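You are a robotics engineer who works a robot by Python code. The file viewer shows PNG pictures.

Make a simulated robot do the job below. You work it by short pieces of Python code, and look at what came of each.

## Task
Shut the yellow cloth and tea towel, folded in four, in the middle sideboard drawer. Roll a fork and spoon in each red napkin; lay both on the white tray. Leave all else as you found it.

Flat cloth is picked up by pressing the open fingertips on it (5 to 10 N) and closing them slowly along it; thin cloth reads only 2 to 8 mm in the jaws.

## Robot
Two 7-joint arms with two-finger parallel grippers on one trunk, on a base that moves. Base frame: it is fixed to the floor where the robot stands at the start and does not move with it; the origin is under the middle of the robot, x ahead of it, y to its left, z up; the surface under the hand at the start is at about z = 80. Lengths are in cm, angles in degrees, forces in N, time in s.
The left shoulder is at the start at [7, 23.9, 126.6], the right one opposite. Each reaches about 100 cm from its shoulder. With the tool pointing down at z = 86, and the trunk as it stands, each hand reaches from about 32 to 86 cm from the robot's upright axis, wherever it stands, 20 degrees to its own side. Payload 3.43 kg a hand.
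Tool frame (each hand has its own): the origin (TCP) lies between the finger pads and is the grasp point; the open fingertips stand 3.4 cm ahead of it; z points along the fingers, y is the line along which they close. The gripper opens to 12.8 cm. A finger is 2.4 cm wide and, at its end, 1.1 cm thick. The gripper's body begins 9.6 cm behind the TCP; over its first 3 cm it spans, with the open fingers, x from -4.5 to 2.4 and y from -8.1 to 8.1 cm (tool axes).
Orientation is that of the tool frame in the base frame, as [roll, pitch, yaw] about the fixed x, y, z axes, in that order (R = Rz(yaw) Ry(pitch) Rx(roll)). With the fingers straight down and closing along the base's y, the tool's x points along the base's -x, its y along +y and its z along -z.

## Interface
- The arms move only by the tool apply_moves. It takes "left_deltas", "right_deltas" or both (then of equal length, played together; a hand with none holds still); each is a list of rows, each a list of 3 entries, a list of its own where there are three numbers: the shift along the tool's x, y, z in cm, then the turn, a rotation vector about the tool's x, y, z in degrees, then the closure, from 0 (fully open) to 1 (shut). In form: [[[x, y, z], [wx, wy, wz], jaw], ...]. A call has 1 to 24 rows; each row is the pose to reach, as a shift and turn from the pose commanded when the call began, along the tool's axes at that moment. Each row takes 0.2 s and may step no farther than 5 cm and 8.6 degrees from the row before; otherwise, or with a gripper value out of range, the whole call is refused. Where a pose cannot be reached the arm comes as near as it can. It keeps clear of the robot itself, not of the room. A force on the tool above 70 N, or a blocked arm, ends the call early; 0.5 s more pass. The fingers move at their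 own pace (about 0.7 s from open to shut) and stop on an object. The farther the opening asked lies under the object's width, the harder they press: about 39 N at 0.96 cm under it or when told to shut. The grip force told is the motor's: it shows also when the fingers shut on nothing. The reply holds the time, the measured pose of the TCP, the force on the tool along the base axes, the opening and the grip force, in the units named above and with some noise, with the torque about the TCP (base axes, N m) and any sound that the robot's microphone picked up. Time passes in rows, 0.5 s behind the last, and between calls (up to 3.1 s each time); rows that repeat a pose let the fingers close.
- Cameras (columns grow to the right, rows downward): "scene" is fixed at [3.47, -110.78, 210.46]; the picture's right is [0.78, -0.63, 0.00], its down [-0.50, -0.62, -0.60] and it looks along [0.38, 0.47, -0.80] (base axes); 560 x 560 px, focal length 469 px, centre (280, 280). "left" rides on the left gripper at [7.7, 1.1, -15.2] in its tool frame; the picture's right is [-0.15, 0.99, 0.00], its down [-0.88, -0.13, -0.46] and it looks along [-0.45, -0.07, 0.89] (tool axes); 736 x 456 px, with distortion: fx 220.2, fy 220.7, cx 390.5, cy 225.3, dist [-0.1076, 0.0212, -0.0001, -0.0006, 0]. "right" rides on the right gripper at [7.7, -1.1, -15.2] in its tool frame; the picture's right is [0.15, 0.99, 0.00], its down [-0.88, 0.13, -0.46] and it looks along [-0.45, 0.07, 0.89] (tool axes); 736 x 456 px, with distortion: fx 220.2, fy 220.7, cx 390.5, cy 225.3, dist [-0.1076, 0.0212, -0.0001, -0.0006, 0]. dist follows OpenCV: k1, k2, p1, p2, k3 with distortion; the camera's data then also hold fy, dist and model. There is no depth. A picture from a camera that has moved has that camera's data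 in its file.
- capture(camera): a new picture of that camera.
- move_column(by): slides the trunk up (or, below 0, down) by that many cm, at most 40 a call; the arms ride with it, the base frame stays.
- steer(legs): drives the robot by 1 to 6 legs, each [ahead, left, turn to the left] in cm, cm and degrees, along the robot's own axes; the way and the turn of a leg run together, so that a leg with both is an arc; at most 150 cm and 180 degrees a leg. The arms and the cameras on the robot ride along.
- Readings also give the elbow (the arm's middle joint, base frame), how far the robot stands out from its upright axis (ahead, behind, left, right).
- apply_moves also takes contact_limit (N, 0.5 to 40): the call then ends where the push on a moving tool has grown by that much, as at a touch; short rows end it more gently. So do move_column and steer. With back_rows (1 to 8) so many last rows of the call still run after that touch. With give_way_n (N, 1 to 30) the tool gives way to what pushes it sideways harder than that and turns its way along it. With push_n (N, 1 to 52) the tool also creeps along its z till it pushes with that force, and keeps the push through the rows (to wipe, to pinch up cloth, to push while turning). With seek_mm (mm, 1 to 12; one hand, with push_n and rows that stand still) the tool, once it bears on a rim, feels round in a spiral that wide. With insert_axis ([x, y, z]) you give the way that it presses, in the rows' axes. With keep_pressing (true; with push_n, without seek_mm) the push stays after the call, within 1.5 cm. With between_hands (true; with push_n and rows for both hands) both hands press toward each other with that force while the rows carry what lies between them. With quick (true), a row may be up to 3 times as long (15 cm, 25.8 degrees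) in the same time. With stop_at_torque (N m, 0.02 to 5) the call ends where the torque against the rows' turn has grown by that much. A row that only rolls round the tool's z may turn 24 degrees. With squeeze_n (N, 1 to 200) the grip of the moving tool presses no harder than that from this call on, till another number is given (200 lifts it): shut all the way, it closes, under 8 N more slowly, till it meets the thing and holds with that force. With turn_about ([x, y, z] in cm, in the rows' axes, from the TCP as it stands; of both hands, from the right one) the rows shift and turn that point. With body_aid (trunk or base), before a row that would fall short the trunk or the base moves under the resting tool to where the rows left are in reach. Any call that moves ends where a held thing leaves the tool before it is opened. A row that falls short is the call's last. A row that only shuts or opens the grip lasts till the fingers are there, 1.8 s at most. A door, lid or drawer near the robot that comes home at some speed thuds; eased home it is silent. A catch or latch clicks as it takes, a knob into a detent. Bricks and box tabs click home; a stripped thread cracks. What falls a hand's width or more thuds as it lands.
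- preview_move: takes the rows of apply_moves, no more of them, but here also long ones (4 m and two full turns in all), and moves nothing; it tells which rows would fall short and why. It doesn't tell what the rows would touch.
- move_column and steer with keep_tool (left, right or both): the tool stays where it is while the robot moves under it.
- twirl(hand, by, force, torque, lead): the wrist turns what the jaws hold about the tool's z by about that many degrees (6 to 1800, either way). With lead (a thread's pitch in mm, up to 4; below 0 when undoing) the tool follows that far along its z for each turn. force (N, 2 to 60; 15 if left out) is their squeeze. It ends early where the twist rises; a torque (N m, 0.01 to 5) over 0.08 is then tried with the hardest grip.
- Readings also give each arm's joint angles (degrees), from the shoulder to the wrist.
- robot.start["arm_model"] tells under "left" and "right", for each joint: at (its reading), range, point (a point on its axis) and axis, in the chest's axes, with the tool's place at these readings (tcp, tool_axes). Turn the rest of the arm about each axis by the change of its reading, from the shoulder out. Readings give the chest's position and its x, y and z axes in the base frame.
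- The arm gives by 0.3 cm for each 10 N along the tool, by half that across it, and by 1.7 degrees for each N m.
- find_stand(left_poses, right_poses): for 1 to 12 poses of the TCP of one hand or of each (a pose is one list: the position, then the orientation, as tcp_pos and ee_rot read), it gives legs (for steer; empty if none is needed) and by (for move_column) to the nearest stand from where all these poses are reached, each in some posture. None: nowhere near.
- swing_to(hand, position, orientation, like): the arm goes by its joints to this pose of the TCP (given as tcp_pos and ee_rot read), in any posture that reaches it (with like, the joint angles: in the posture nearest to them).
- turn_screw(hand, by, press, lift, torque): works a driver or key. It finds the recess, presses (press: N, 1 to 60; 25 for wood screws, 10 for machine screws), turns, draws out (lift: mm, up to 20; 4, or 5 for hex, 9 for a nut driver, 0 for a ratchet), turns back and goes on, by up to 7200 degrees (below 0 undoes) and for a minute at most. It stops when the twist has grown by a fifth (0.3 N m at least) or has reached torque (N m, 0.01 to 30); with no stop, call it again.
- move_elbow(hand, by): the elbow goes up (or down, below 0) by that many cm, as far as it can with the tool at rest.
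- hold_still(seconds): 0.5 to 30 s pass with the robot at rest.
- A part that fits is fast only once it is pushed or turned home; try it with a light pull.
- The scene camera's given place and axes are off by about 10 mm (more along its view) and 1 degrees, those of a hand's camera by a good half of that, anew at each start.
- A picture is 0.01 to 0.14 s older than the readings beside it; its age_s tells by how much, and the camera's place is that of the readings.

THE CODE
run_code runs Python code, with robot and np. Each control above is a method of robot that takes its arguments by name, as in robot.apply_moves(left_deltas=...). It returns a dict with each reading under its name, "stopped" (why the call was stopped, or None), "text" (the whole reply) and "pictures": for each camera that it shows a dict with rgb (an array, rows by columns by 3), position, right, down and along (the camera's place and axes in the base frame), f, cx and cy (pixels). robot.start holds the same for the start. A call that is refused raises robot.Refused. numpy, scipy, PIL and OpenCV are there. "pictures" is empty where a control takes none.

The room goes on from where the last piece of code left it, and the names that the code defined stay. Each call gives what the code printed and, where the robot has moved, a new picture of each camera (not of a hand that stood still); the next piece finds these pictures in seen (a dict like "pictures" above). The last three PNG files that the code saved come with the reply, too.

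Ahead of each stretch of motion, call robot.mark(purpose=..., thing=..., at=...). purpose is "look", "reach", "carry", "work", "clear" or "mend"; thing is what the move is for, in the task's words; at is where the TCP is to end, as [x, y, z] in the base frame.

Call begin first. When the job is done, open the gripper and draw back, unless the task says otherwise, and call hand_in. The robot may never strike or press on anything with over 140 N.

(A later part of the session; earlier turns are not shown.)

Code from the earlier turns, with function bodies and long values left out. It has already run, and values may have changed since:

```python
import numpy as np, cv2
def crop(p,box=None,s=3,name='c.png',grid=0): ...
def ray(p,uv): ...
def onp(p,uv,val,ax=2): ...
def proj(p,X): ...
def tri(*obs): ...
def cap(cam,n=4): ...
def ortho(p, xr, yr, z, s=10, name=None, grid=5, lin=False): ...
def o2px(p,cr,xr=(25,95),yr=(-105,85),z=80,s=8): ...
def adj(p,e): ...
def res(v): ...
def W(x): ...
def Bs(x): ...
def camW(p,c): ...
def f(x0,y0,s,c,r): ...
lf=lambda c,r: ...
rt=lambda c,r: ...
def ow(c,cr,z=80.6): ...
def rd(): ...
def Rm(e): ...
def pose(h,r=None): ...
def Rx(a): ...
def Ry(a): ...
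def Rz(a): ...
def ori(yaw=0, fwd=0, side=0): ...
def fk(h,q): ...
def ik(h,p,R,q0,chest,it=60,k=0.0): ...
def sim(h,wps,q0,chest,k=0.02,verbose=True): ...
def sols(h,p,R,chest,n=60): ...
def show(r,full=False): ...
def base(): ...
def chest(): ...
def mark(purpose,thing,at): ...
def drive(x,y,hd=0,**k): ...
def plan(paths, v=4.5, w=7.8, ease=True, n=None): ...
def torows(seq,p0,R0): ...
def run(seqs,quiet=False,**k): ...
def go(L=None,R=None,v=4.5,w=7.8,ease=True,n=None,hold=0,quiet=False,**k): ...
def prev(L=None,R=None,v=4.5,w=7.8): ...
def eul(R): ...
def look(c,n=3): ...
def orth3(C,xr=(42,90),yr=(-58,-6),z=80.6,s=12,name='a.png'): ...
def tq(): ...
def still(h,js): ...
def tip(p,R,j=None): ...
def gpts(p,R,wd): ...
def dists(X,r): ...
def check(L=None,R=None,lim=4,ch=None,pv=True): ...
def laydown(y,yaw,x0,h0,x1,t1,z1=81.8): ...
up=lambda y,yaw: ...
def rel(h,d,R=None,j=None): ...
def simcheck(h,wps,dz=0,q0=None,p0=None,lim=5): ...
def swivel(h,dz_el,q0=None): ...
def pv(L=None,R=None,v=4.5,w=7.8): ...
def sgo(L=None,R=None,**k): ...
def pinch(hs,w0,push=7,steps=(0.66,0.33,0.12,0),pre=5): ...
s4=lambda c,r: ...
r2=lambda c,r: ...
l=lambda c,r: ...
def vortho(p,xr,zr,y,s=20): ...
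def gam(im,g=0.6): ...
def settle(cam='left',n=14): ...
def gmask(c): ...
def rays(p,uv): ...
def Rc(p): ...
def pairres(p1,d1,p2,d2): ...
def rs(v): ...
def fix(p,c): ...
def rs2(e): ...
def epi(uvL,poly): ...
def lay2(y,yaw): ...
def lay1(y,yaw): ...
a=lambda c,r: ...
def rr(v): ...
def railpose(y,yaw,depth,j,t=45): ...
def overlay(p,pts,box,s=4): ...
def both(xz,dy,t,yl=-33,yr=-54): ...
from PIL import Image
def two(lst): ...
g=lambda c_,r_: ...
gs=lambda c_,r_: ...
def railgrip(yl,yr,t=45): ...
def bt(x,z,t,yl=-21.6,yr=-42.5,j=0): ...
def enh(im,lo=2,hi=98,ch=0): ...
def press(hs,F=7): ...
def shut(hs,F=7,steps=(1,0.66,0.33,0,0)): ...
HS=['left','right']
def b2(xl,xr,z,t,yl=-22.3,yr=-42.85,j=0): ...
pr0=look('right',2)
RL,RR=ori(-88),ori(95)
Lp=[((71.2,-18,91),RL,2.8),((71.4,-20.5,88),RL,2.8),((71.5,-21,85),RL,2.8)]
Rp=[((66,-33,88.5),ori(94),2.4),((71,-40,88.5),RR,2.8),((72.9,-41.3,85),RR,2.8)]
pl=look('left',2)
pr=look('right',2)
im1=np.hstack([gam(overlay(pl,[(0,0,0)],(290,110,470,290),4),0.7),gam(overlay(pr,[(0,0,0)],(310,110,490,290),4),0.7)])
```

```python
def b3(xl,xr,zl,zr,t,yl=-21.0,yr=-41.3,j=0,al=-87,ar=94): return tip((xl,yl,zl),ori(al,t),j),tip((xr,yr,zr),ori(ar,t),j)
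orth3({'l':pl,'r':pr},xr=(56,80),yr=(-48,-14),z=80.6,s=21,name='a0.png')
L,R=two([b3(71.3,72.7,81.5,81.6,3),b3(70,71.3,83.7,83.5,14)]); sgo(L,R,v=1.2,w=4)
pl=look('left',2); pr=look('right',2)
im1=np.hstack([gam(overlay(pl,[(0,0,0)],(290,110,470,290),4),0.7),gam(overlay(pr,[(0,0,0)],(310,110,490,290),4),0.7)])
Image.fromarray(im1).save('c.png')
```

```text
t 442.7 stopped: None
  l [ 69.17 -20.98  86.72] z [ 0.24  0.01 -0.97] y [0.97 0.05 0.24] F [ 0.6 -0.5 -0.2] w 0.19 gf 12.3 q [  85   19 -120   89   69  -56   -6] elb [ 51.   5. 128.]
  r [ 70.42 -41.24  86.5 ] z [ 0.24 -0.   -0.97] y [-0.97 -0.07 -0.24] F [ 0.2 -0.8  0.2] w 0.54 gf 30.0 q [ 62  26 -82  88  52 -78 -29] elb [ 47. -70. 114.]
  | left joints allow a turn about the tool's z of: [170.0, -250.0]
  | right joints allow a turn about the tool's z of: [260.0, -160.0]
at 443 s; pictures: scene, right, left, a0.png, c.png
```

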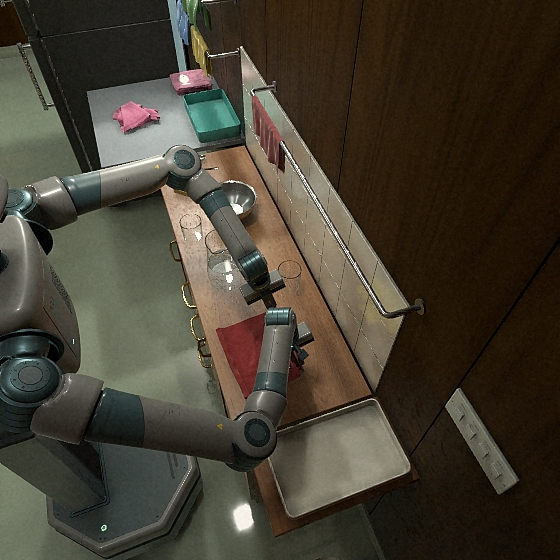

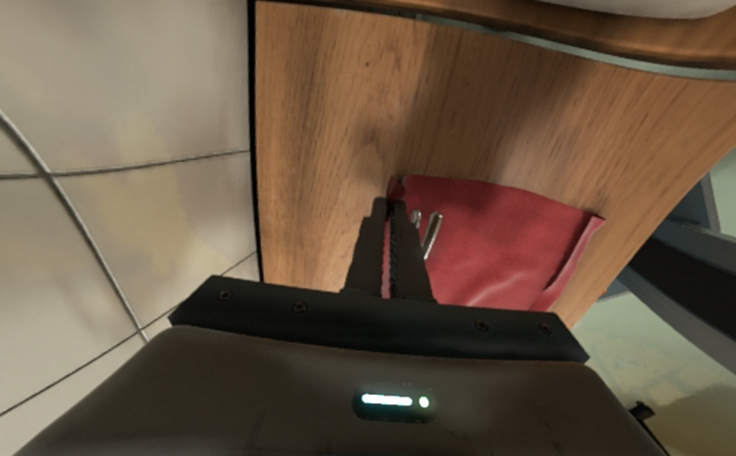

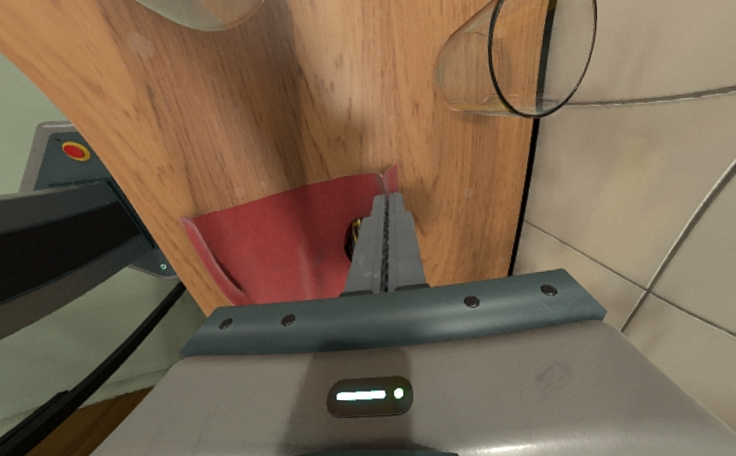

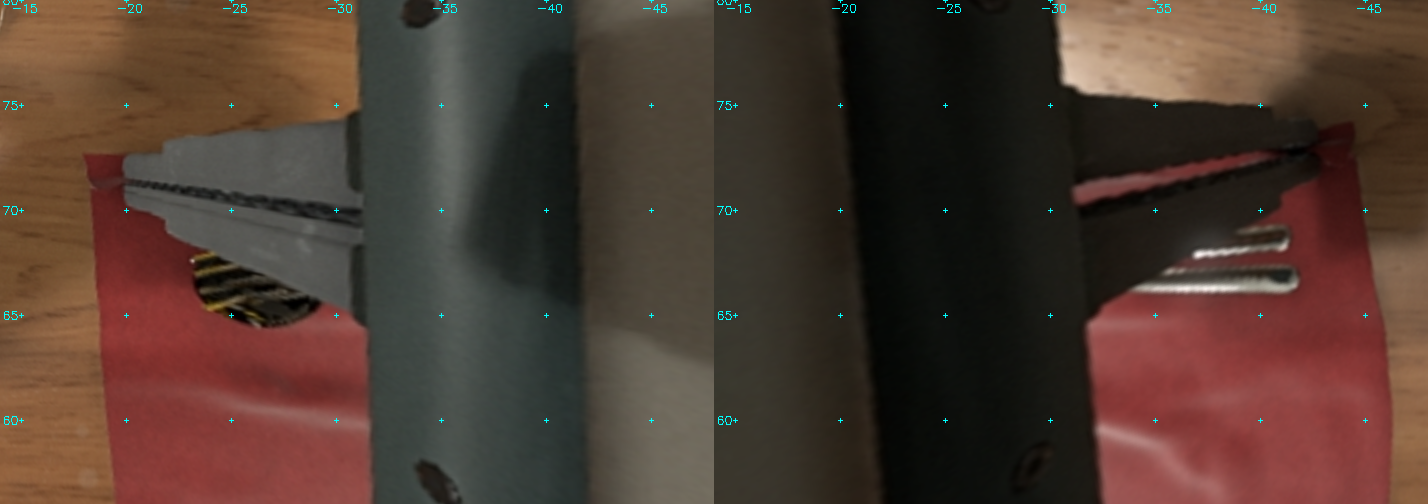

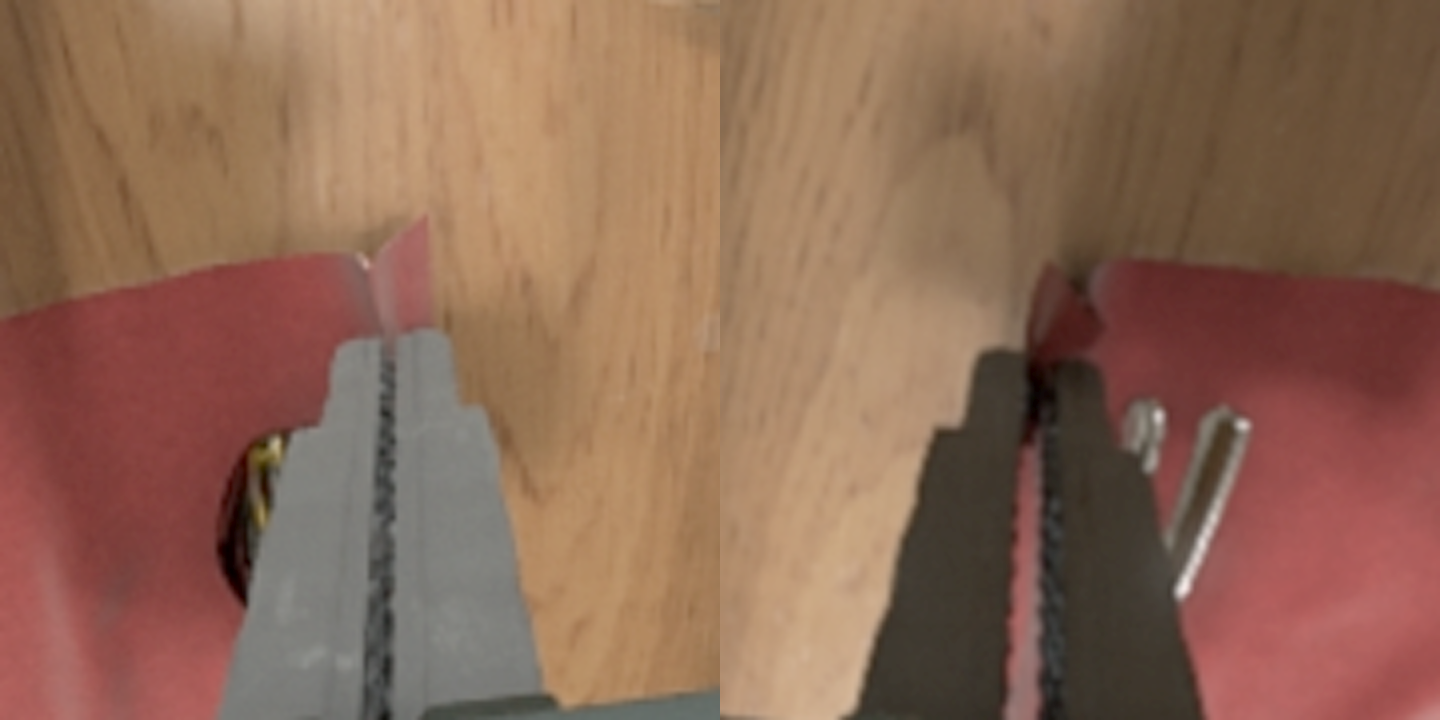

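```python
L,R=two([b3(67.6,68.9,84.0,83.6,28),b3(65.3,66.6,83.5,82.8,42),b3(63.9,65.2,82.7,81.9,50)]); check(L,R,lim=5); sgo(L,R,v=1.2,w=4.5)
pl=look('left',3); pr=look('right',3); sc=look('scene',4)
im1=np.hstack([gam(overlay(pl,[(0,0,0)],(290,110,470,290),4),0.7),gam(overlay(pr,[(0,0,0)],(310,110,490,290),4),0.7)])
Image.fromarray(im1).save('c.png'); crop(sc,(205,295,335,410),8,'c0.png')
```

```text
left ikerr 0.0 q [  73.   21. -127.  113.    6.  -82.   36.] elb [ 49.   7. 119.] {'jug': (3.3, '4/11'), 'top': (1.8, '11/11')}
right ikerr 0.0 q [ 48.  32. -93. 111.  -4. -80.  -0.] elb [ 39. -74. 107.] {'top': (1.0, '11/11')}
6 rows: every row is in reach
t 446.0 stopped: None
  l [ 61.31 -21.02  84.88] z [ 0.77 -0.   -0.64] y [0.64 0.05 0.77] F [1.3 0.3 2.3] w 0.19 gf 12.4 q [  72   22 -126  113    5  -82   36] elb [ 48.   7. 118.]
  r [ 62.62 -41.33  83.97] z [ 0.77 -0.   -0.64] y [-0.64 -0.07 -0.77] F [-0.8 -1.1  1.3] w 0.42 gf 25.8 q [ 48  32 -93 111  -5 -81   0] elb [ 39. -74. 107.]
  | left joints allow a turn about the tool's z of: [230.0, -240.0]
  | right joints allow a turn about the tool's z of: [230.0, -220.0]
at 446 s; pictures: scene, right, left, c.png, c0.png
```

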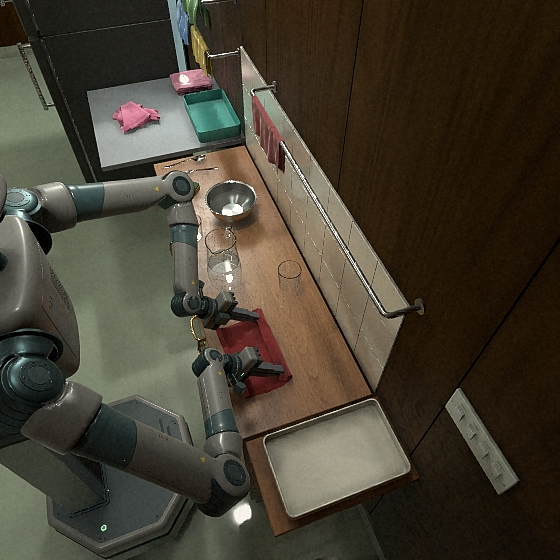

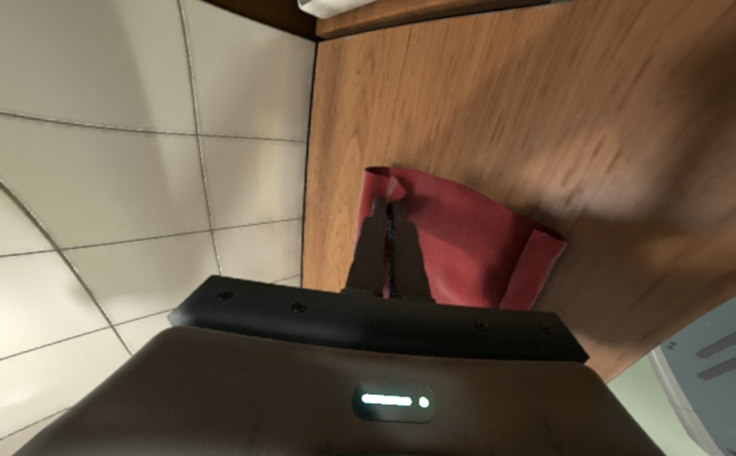

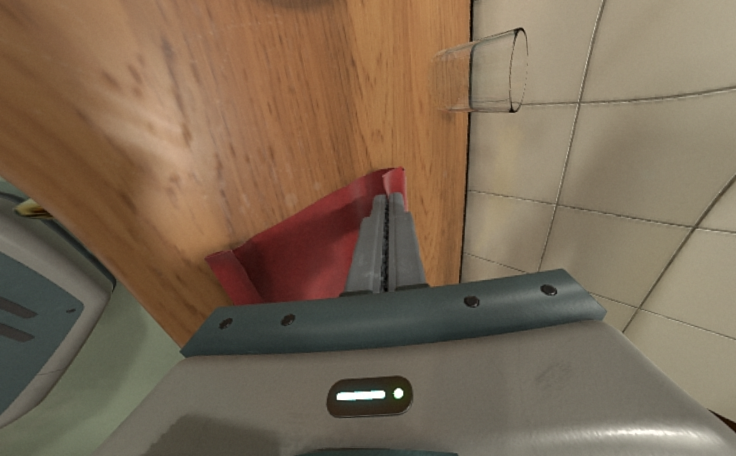

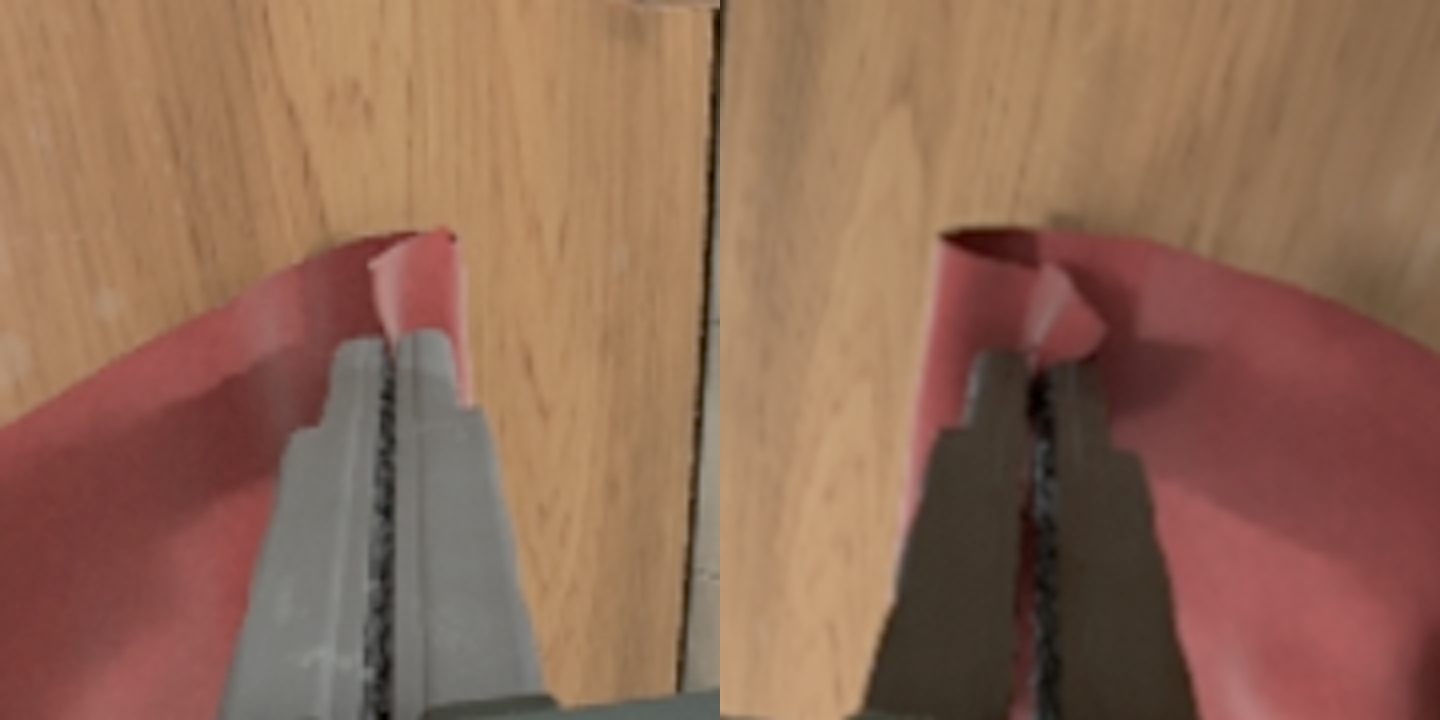

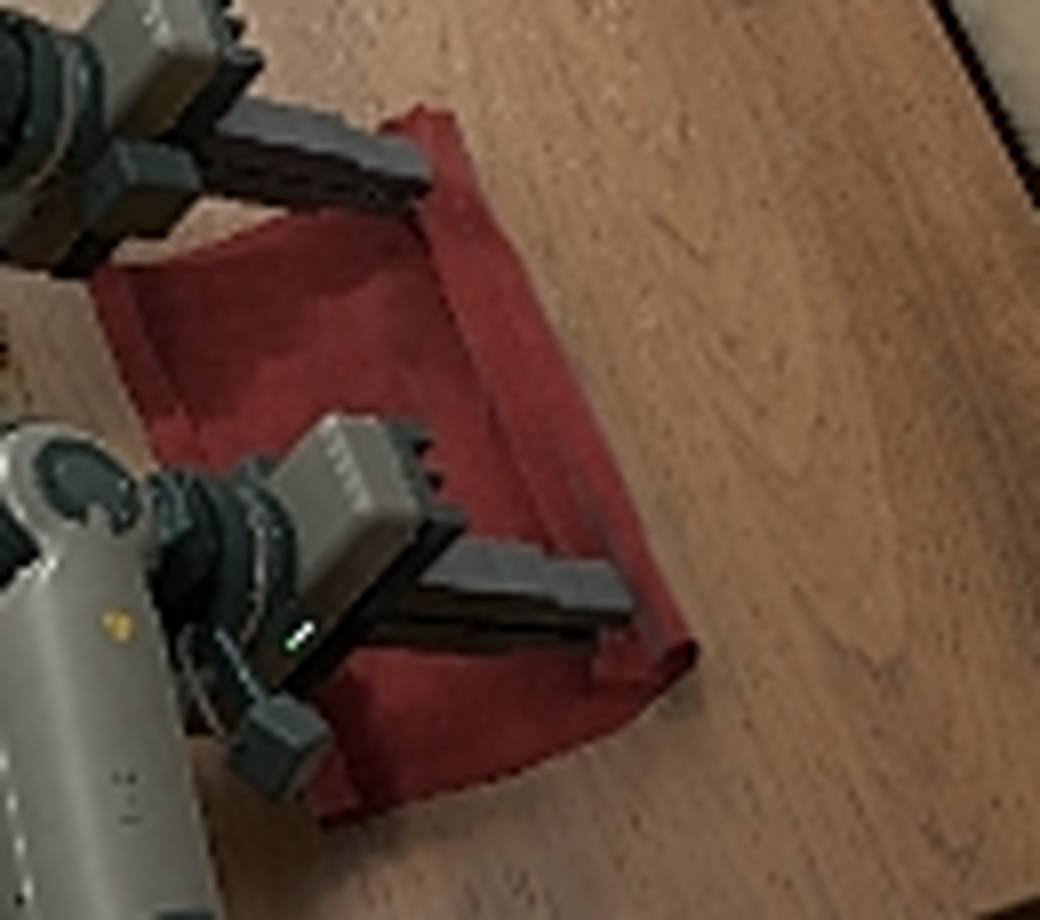

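```python
mark('clear','red napkin',(55,-22,89))
go([rel('left',(0,0,0.4),None,1.7)],[rel('right',(0,0,0.3),None,1.7)],n=3,quiet=True)
L=[rel('left',(-2.8,0,0.3),None,1.7),((55,-22,88),ori(-86,30),3),((52.5,-22.5,88.5),ori(-85,4),3.4)]
R=[rel('right',(-2.8,0,0.3),None,1.7),((56.5,-42,88),ori(95,30),3),((54.5,-42.8,88.5),ori(95,4),3.4)]
check(L,R,lim=6); mark('reach','red napkin',(51.5,-22.5,83.5)); sgo(L,R,v=2.2,w=7)
pl=look('left',3); pr=look('right',3); sc=look('scene',4)
orth3({'l':pl,'r':pr},xr=(44,74),yr=(-50,-14),z=80.4,s=20)
im1=np.hstack([gam(overlay(pl,[(0,0,0)],(330,110,550,300),3),0.7),gam(overlay(pr,[(0,0,0)],(230,110,450,300),3),0.7)])
Image.fromarray(im1).save('c.png'); crop(sc,(205,295,335,410),8,'c0.png')
```

```text
left ikerr 0.0 q [  82.   24. -115.  113.   67.  -68.   11.] elb [ 50.   8. 126.] {'top': (1.5, '1/14')}
right ikerr 0.0 q [ 57.  34. -81. 113.  57. -90. -17.] elb [ 43. -75. 113.] {'top': (0.6, '1/14')}
8 rows: every row is in reach
t 449.5 stopped: None
  l [ 52.56 -22.53  88.56] z [ 0.07 -0.   -1.  ] y [0.99 0.09 0.07] F [0.5 0.1 0.6] w 3.33 gf 0.0 q [  83   24 -116  114   67  -68   12] elb [ 50.   8. 126.]
  r [ 54.5  -42.74  88.51] z [ 0.08  0.   -1.  ] y [-0.99 -0.09 -0.07] F [ 0.3 -0.6  0.2] w 3.3 gf 0.0 q [ 57  34 -81 114  57 -91 -17] elb [ 43. -75. 113.]
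  | left joints allow a turn about the tool's z of: [190.0, -190.0]
  | right joints allow a turn about the tool's z of: [210.0, -170.0]
at 450 s; pictures: scene, right, left, a.png, c.png, c0.png
```

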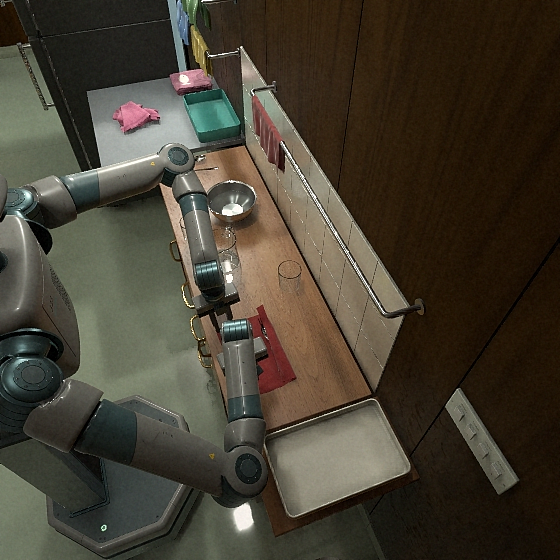

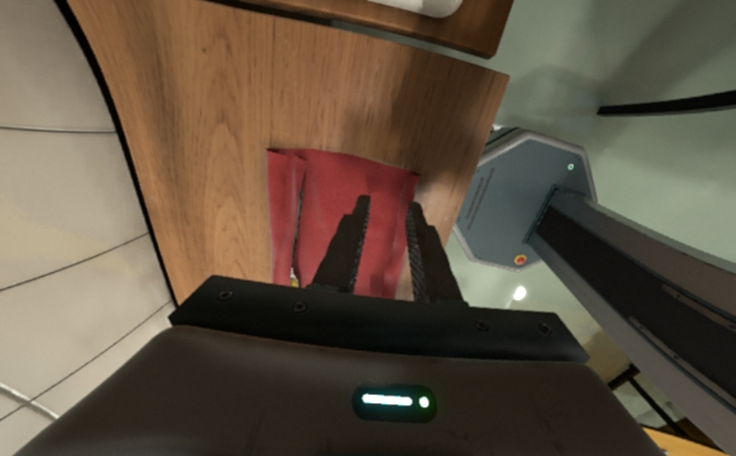

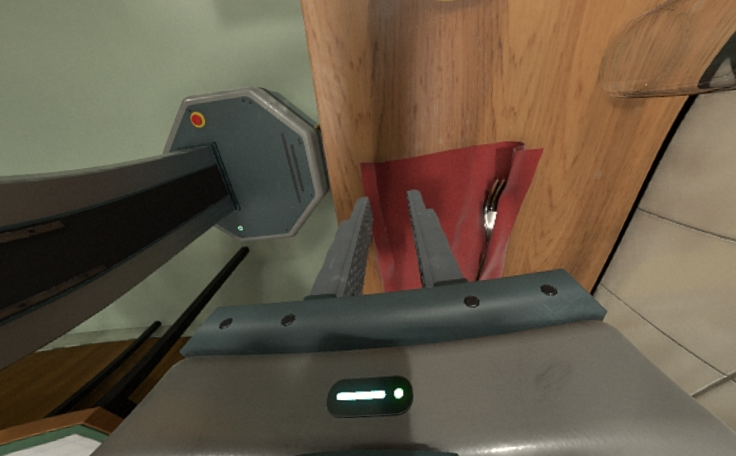

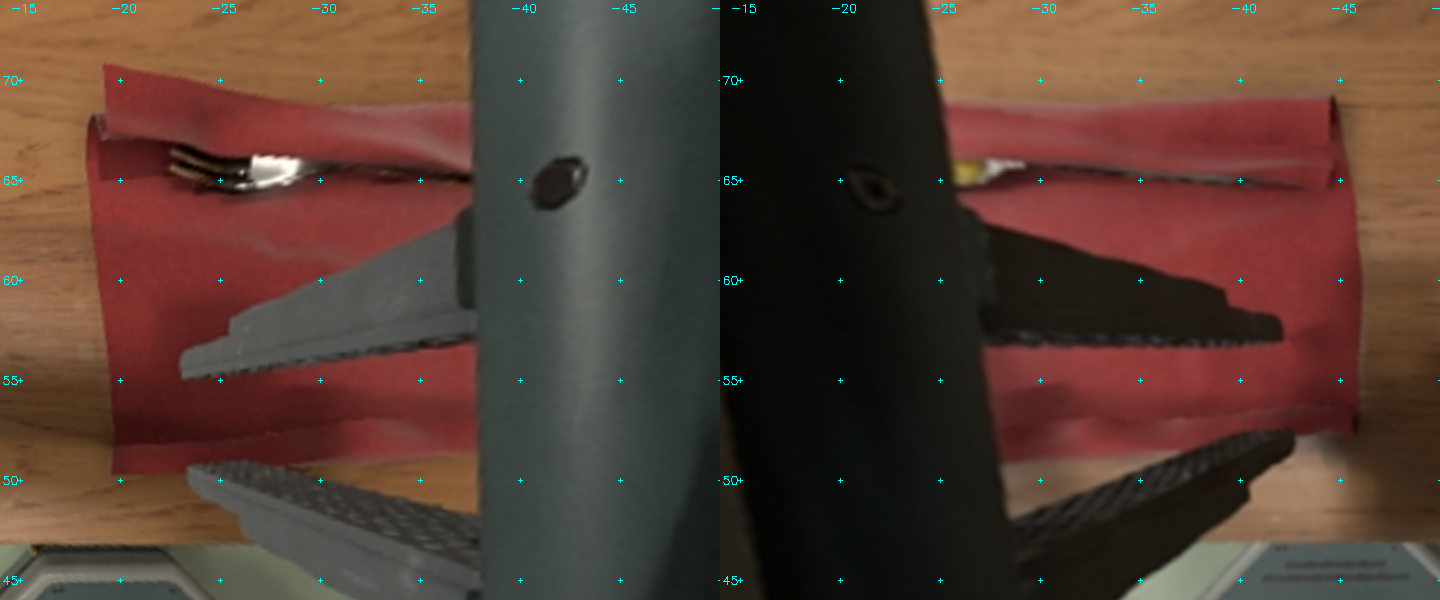

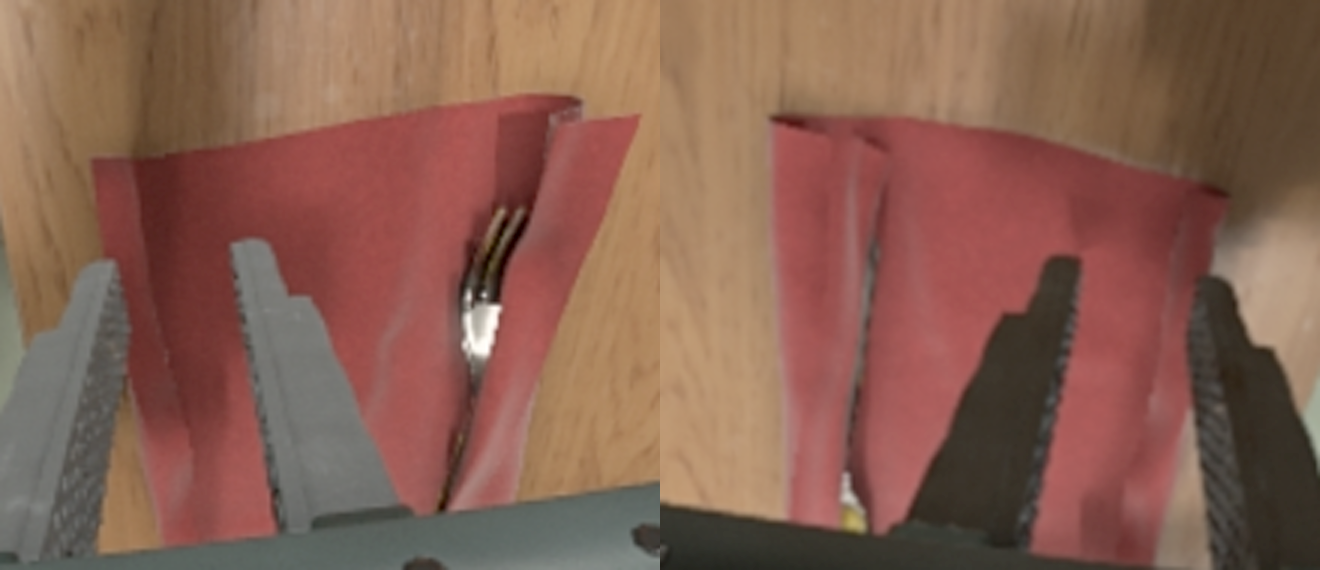

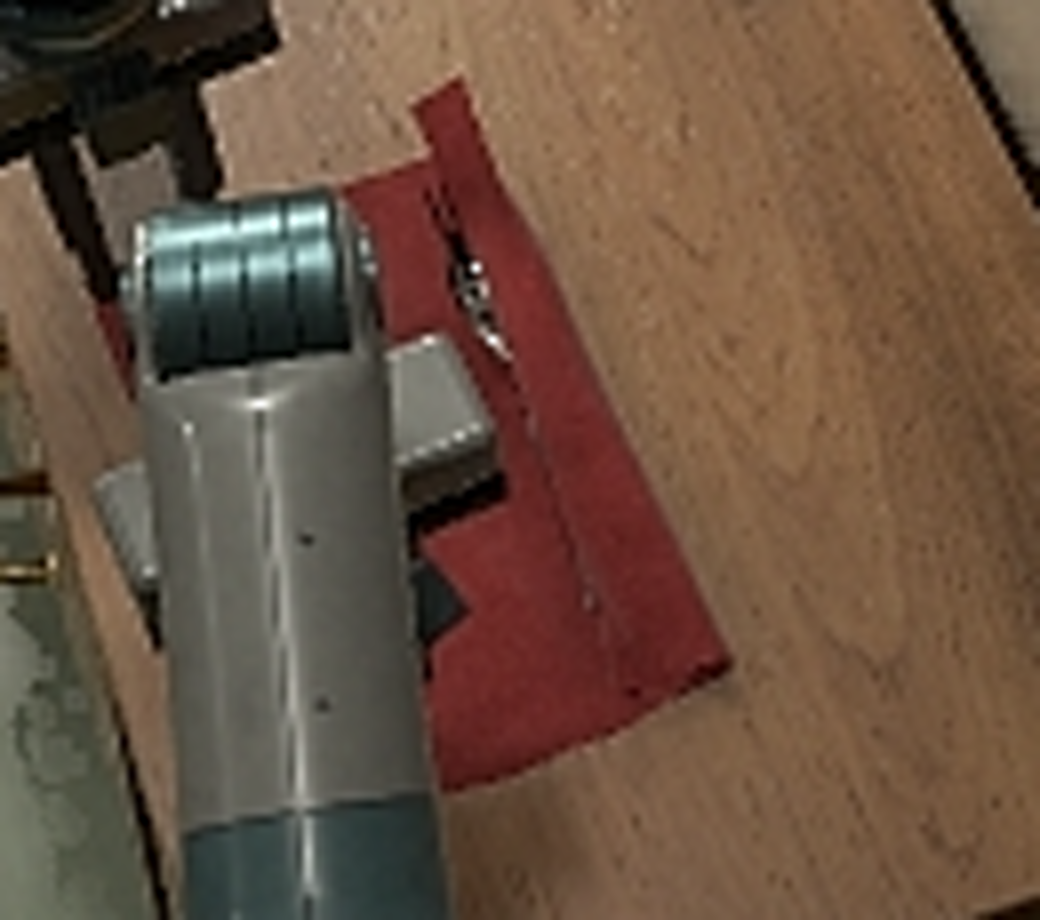

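```python
RL,RR=ori(-85),ori(95)
go([((52.2,-22.4,85.5),RL,2.6),((52.2,-22.4,83.85),RL,2.6)],[((53.9,-42.9,85.6),RR,2.6),((53.9,-42.9,84.05),RR,2.6)],v=2,quiet=True)
pl=look('left',2); pr=look('right',2)
im0=np.hstack([gam(overlay(pl,[(0,0,0)],(300,130,480,260),4),0.7),gam(overlay(pr,[(0,0,0)],(300,130,480,260),4),0.7)])
mark('work','red napkin',(52.2,-22.4,83.5)); press(HS); shut(HS)
pl=look('left',2); pr=look('right',2)
im1=np.hstack([gam(overlay(pl,[(0,0,0)],(300,130,480,260),4),0.7),gam(overlay(pr,[(0,0,0)],(300,130,480,260),4),0.7)])
Image.fromarray(np.vstack([im0,im1])).save('c.png'); orth3({'l':pl,'r':pr},xr=(44,74),yr=(-50,-14),z=80.4,s=20)
```

```text
press [np.float64(83.49), np.float64(83.7)] [6.4 9. ]
t 453.8 stopped: None
  l [ 52.13 -22.45  83.49] z [ 0.  0. -1.] y [1.   0.09 0.  ] F [-0.7 -0.2  6.6] w 0.16 gf 39.1 q [  78   22 -116  107   68  -65    7] elb [ 49.   7. 123.]
  r [ 53.91 -42.91  83.72] z [-0.  0. -1.] y [-1.   -0.09  0.  ] F [ 0.8 -0.1  7.2] w 0.22 gf 39.2 q [ 54  33 -82 107  58 -87 -21] elb [ 42. -74. 111.]
  | left joints allow a turn about the tool's z of: [190.0, -210.0]
  | right joints allow a turn about the tool's z of: [220.0, -160.0]
at 454 s; pictures: scene, right, left, c.png, a.png
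```

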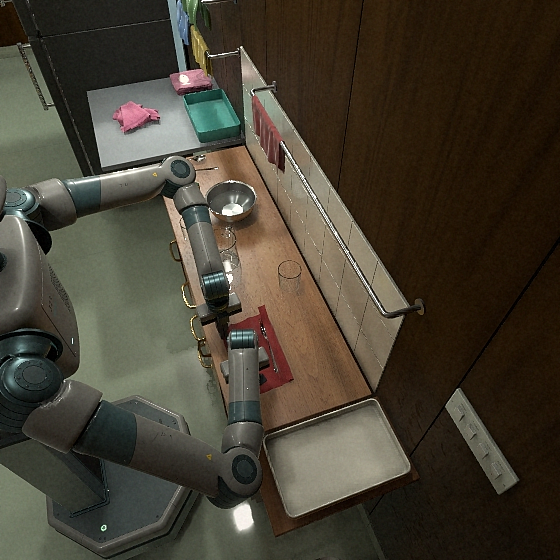

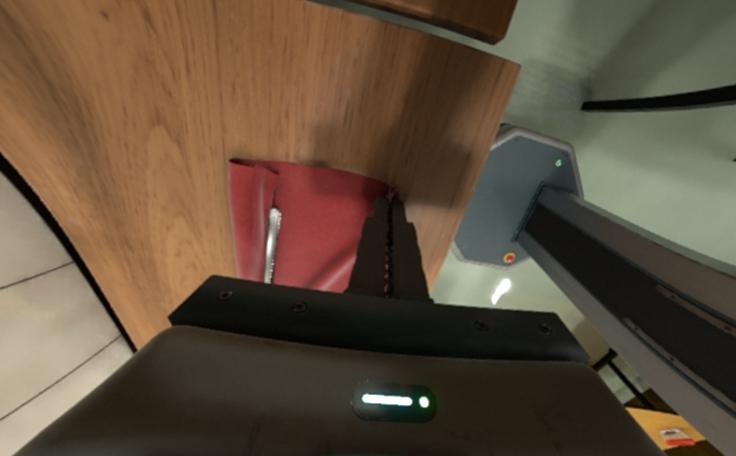

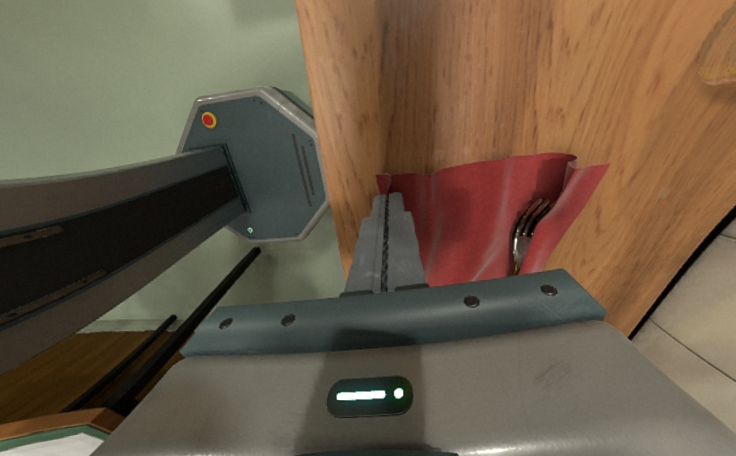

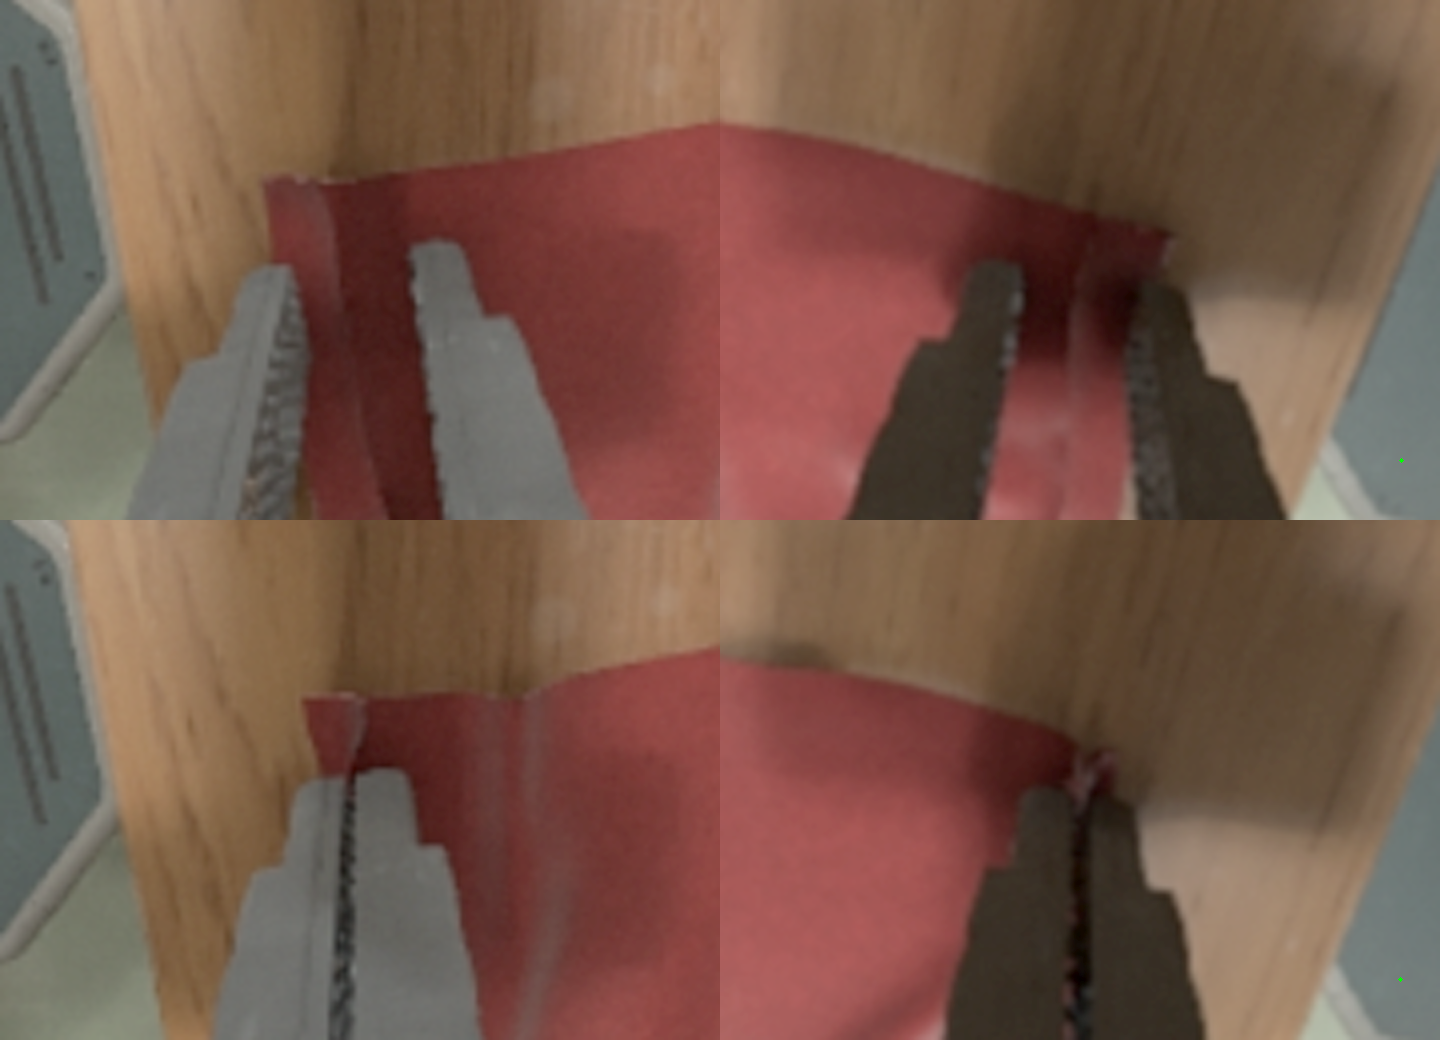

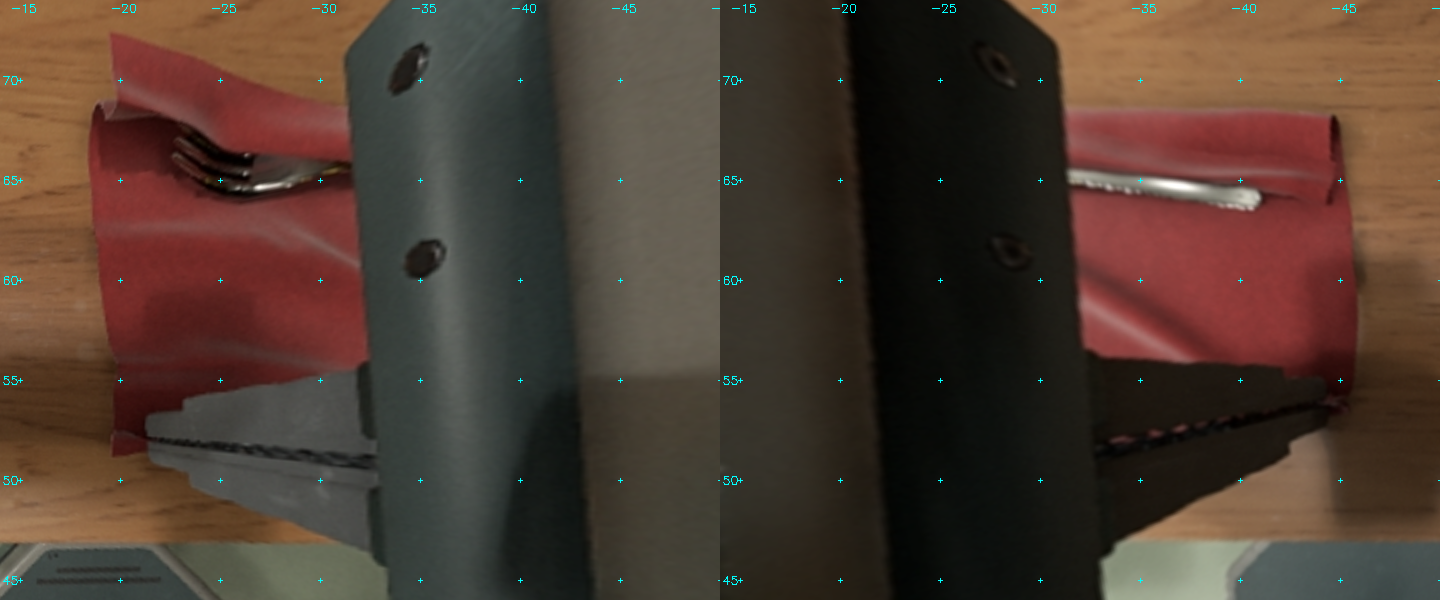

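```python
sc=look('scene',6); pl=look('left',4)
crop(sc,(240,295,305,395),12,'c0.png'); crop(pl,(490,130,630,290),7,'c.png')
```

```text
at 454 s; pictures: c0.png, c.png
```

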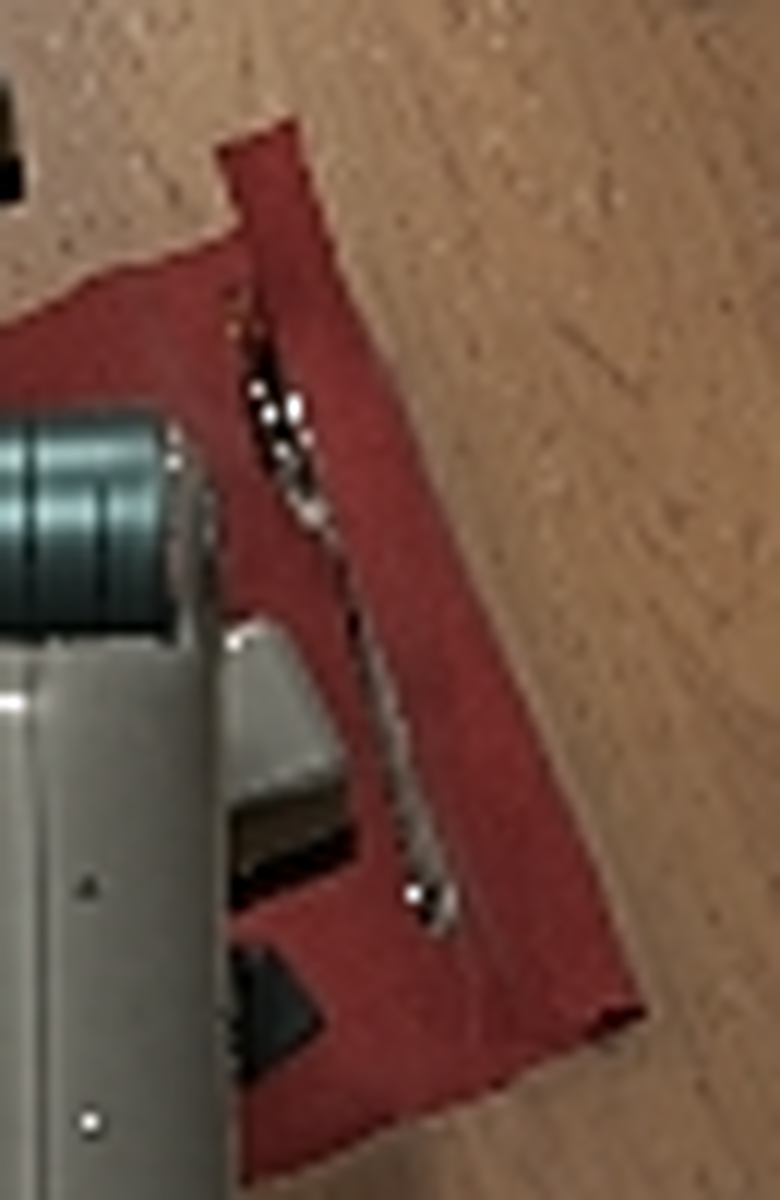

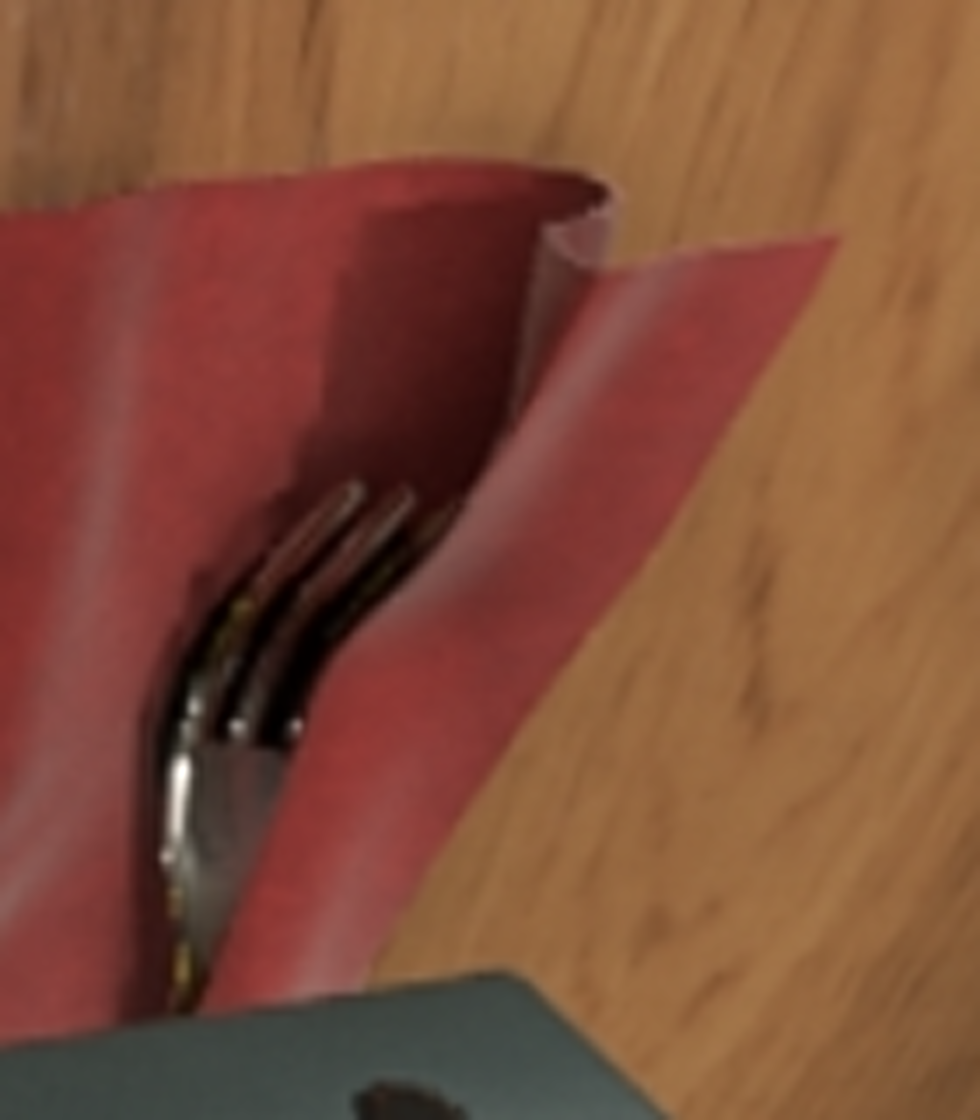

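```python
g=lambda c_,r_: f(490,130,7,c_,r_); gs=lambda c_,r_: f(240,295,12,c_,r_)
for nm,a_,b_ in [('corner',(840,238),(298,118)),('hemfold',(590,272),(215,152)),('tine',(358,483),(232,290)),('neck',(180,1000),(330,540))]:
    X,e=tri((pl,g(*a_)),(sc,gs(*b_))); print(nm,X.round(1),e)
print(onp(pl,g(160,800),80.5),onp(pl,g(610,190),81),onp(sc,gs(648,1012),80.7),onp(sc,gs(440,930),80.4),onp(sc,gs(390,370),81.5),onp(sc,gs(390,370),82.5))
```

```text
corner [ 67.9 -18.4  84.7] [0.13, 0.13]
hemfold [ 65.4 -18.7  84.6] [0.19, 0.19]
tine [ 64.8 -21.7  82.5] [0.11, 0.11]
neck [ 64.8 -29.8  82. ] [0.25, 0.25]
[ 64.37 -27.35  80.5 ] [ 68.3 -18.7  81. ] [ 68.32 -44.76  80.7 ] [ 64.19 -40.7   80.4 ] [ 68.35 -24.91  81.5 ] [ 68.14 -25.52  82.5 ]
at 454 s; pictures: none, as the robot has not moved
```

```python
kw=dict(yl=-22.4,yr=-42.8,al=-86,ar=94)
L,R=two([b3(52.1,54.2,82,82,0,**kw),b3(53,55.2,85.5,84.2,0,**kw)]); sgo(L,R,v=1.8,w=4)
pl=look('left',2); pr=look('right',2)
im1=np.hstack([gam(overlay(pl,[(0,0,0)],(330,120,570,300),3),0.7),gam(overlay(pr,[(0,0,0)],(220,120,460,300),3),0.7)])
Image.fromarray(im1).save('c.png')
```

```text
t 455.3 stopped: None
  l [ 53.02 -22.34  88.67] z [-0.  0. -1.] y [1.   0.07 0.  ] F [-0.2  0.   0.3] w 0.16 gf 39.0 q [  83   24 -114  110   73  -68    5] elb [ 50.   8. 126.]
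  r [ 55.14 -42.79  87.35] z [ 0. -0. -1.] y [-1.   -0.07 -0.  ] F [-0.1 -0.1 -0.3] w 0.22 gf 39.5 q [ 57  32 -80 109  61 -91 -19] elb [ 43. -74. 112.]
  | left joints allow a turn about the tool's z of: [180.0, -190.0]
  | right joints allow a turn about the tool's z of: [210.0, -160.0]
at 455 s; pictures: scene, right, left, c.png
```

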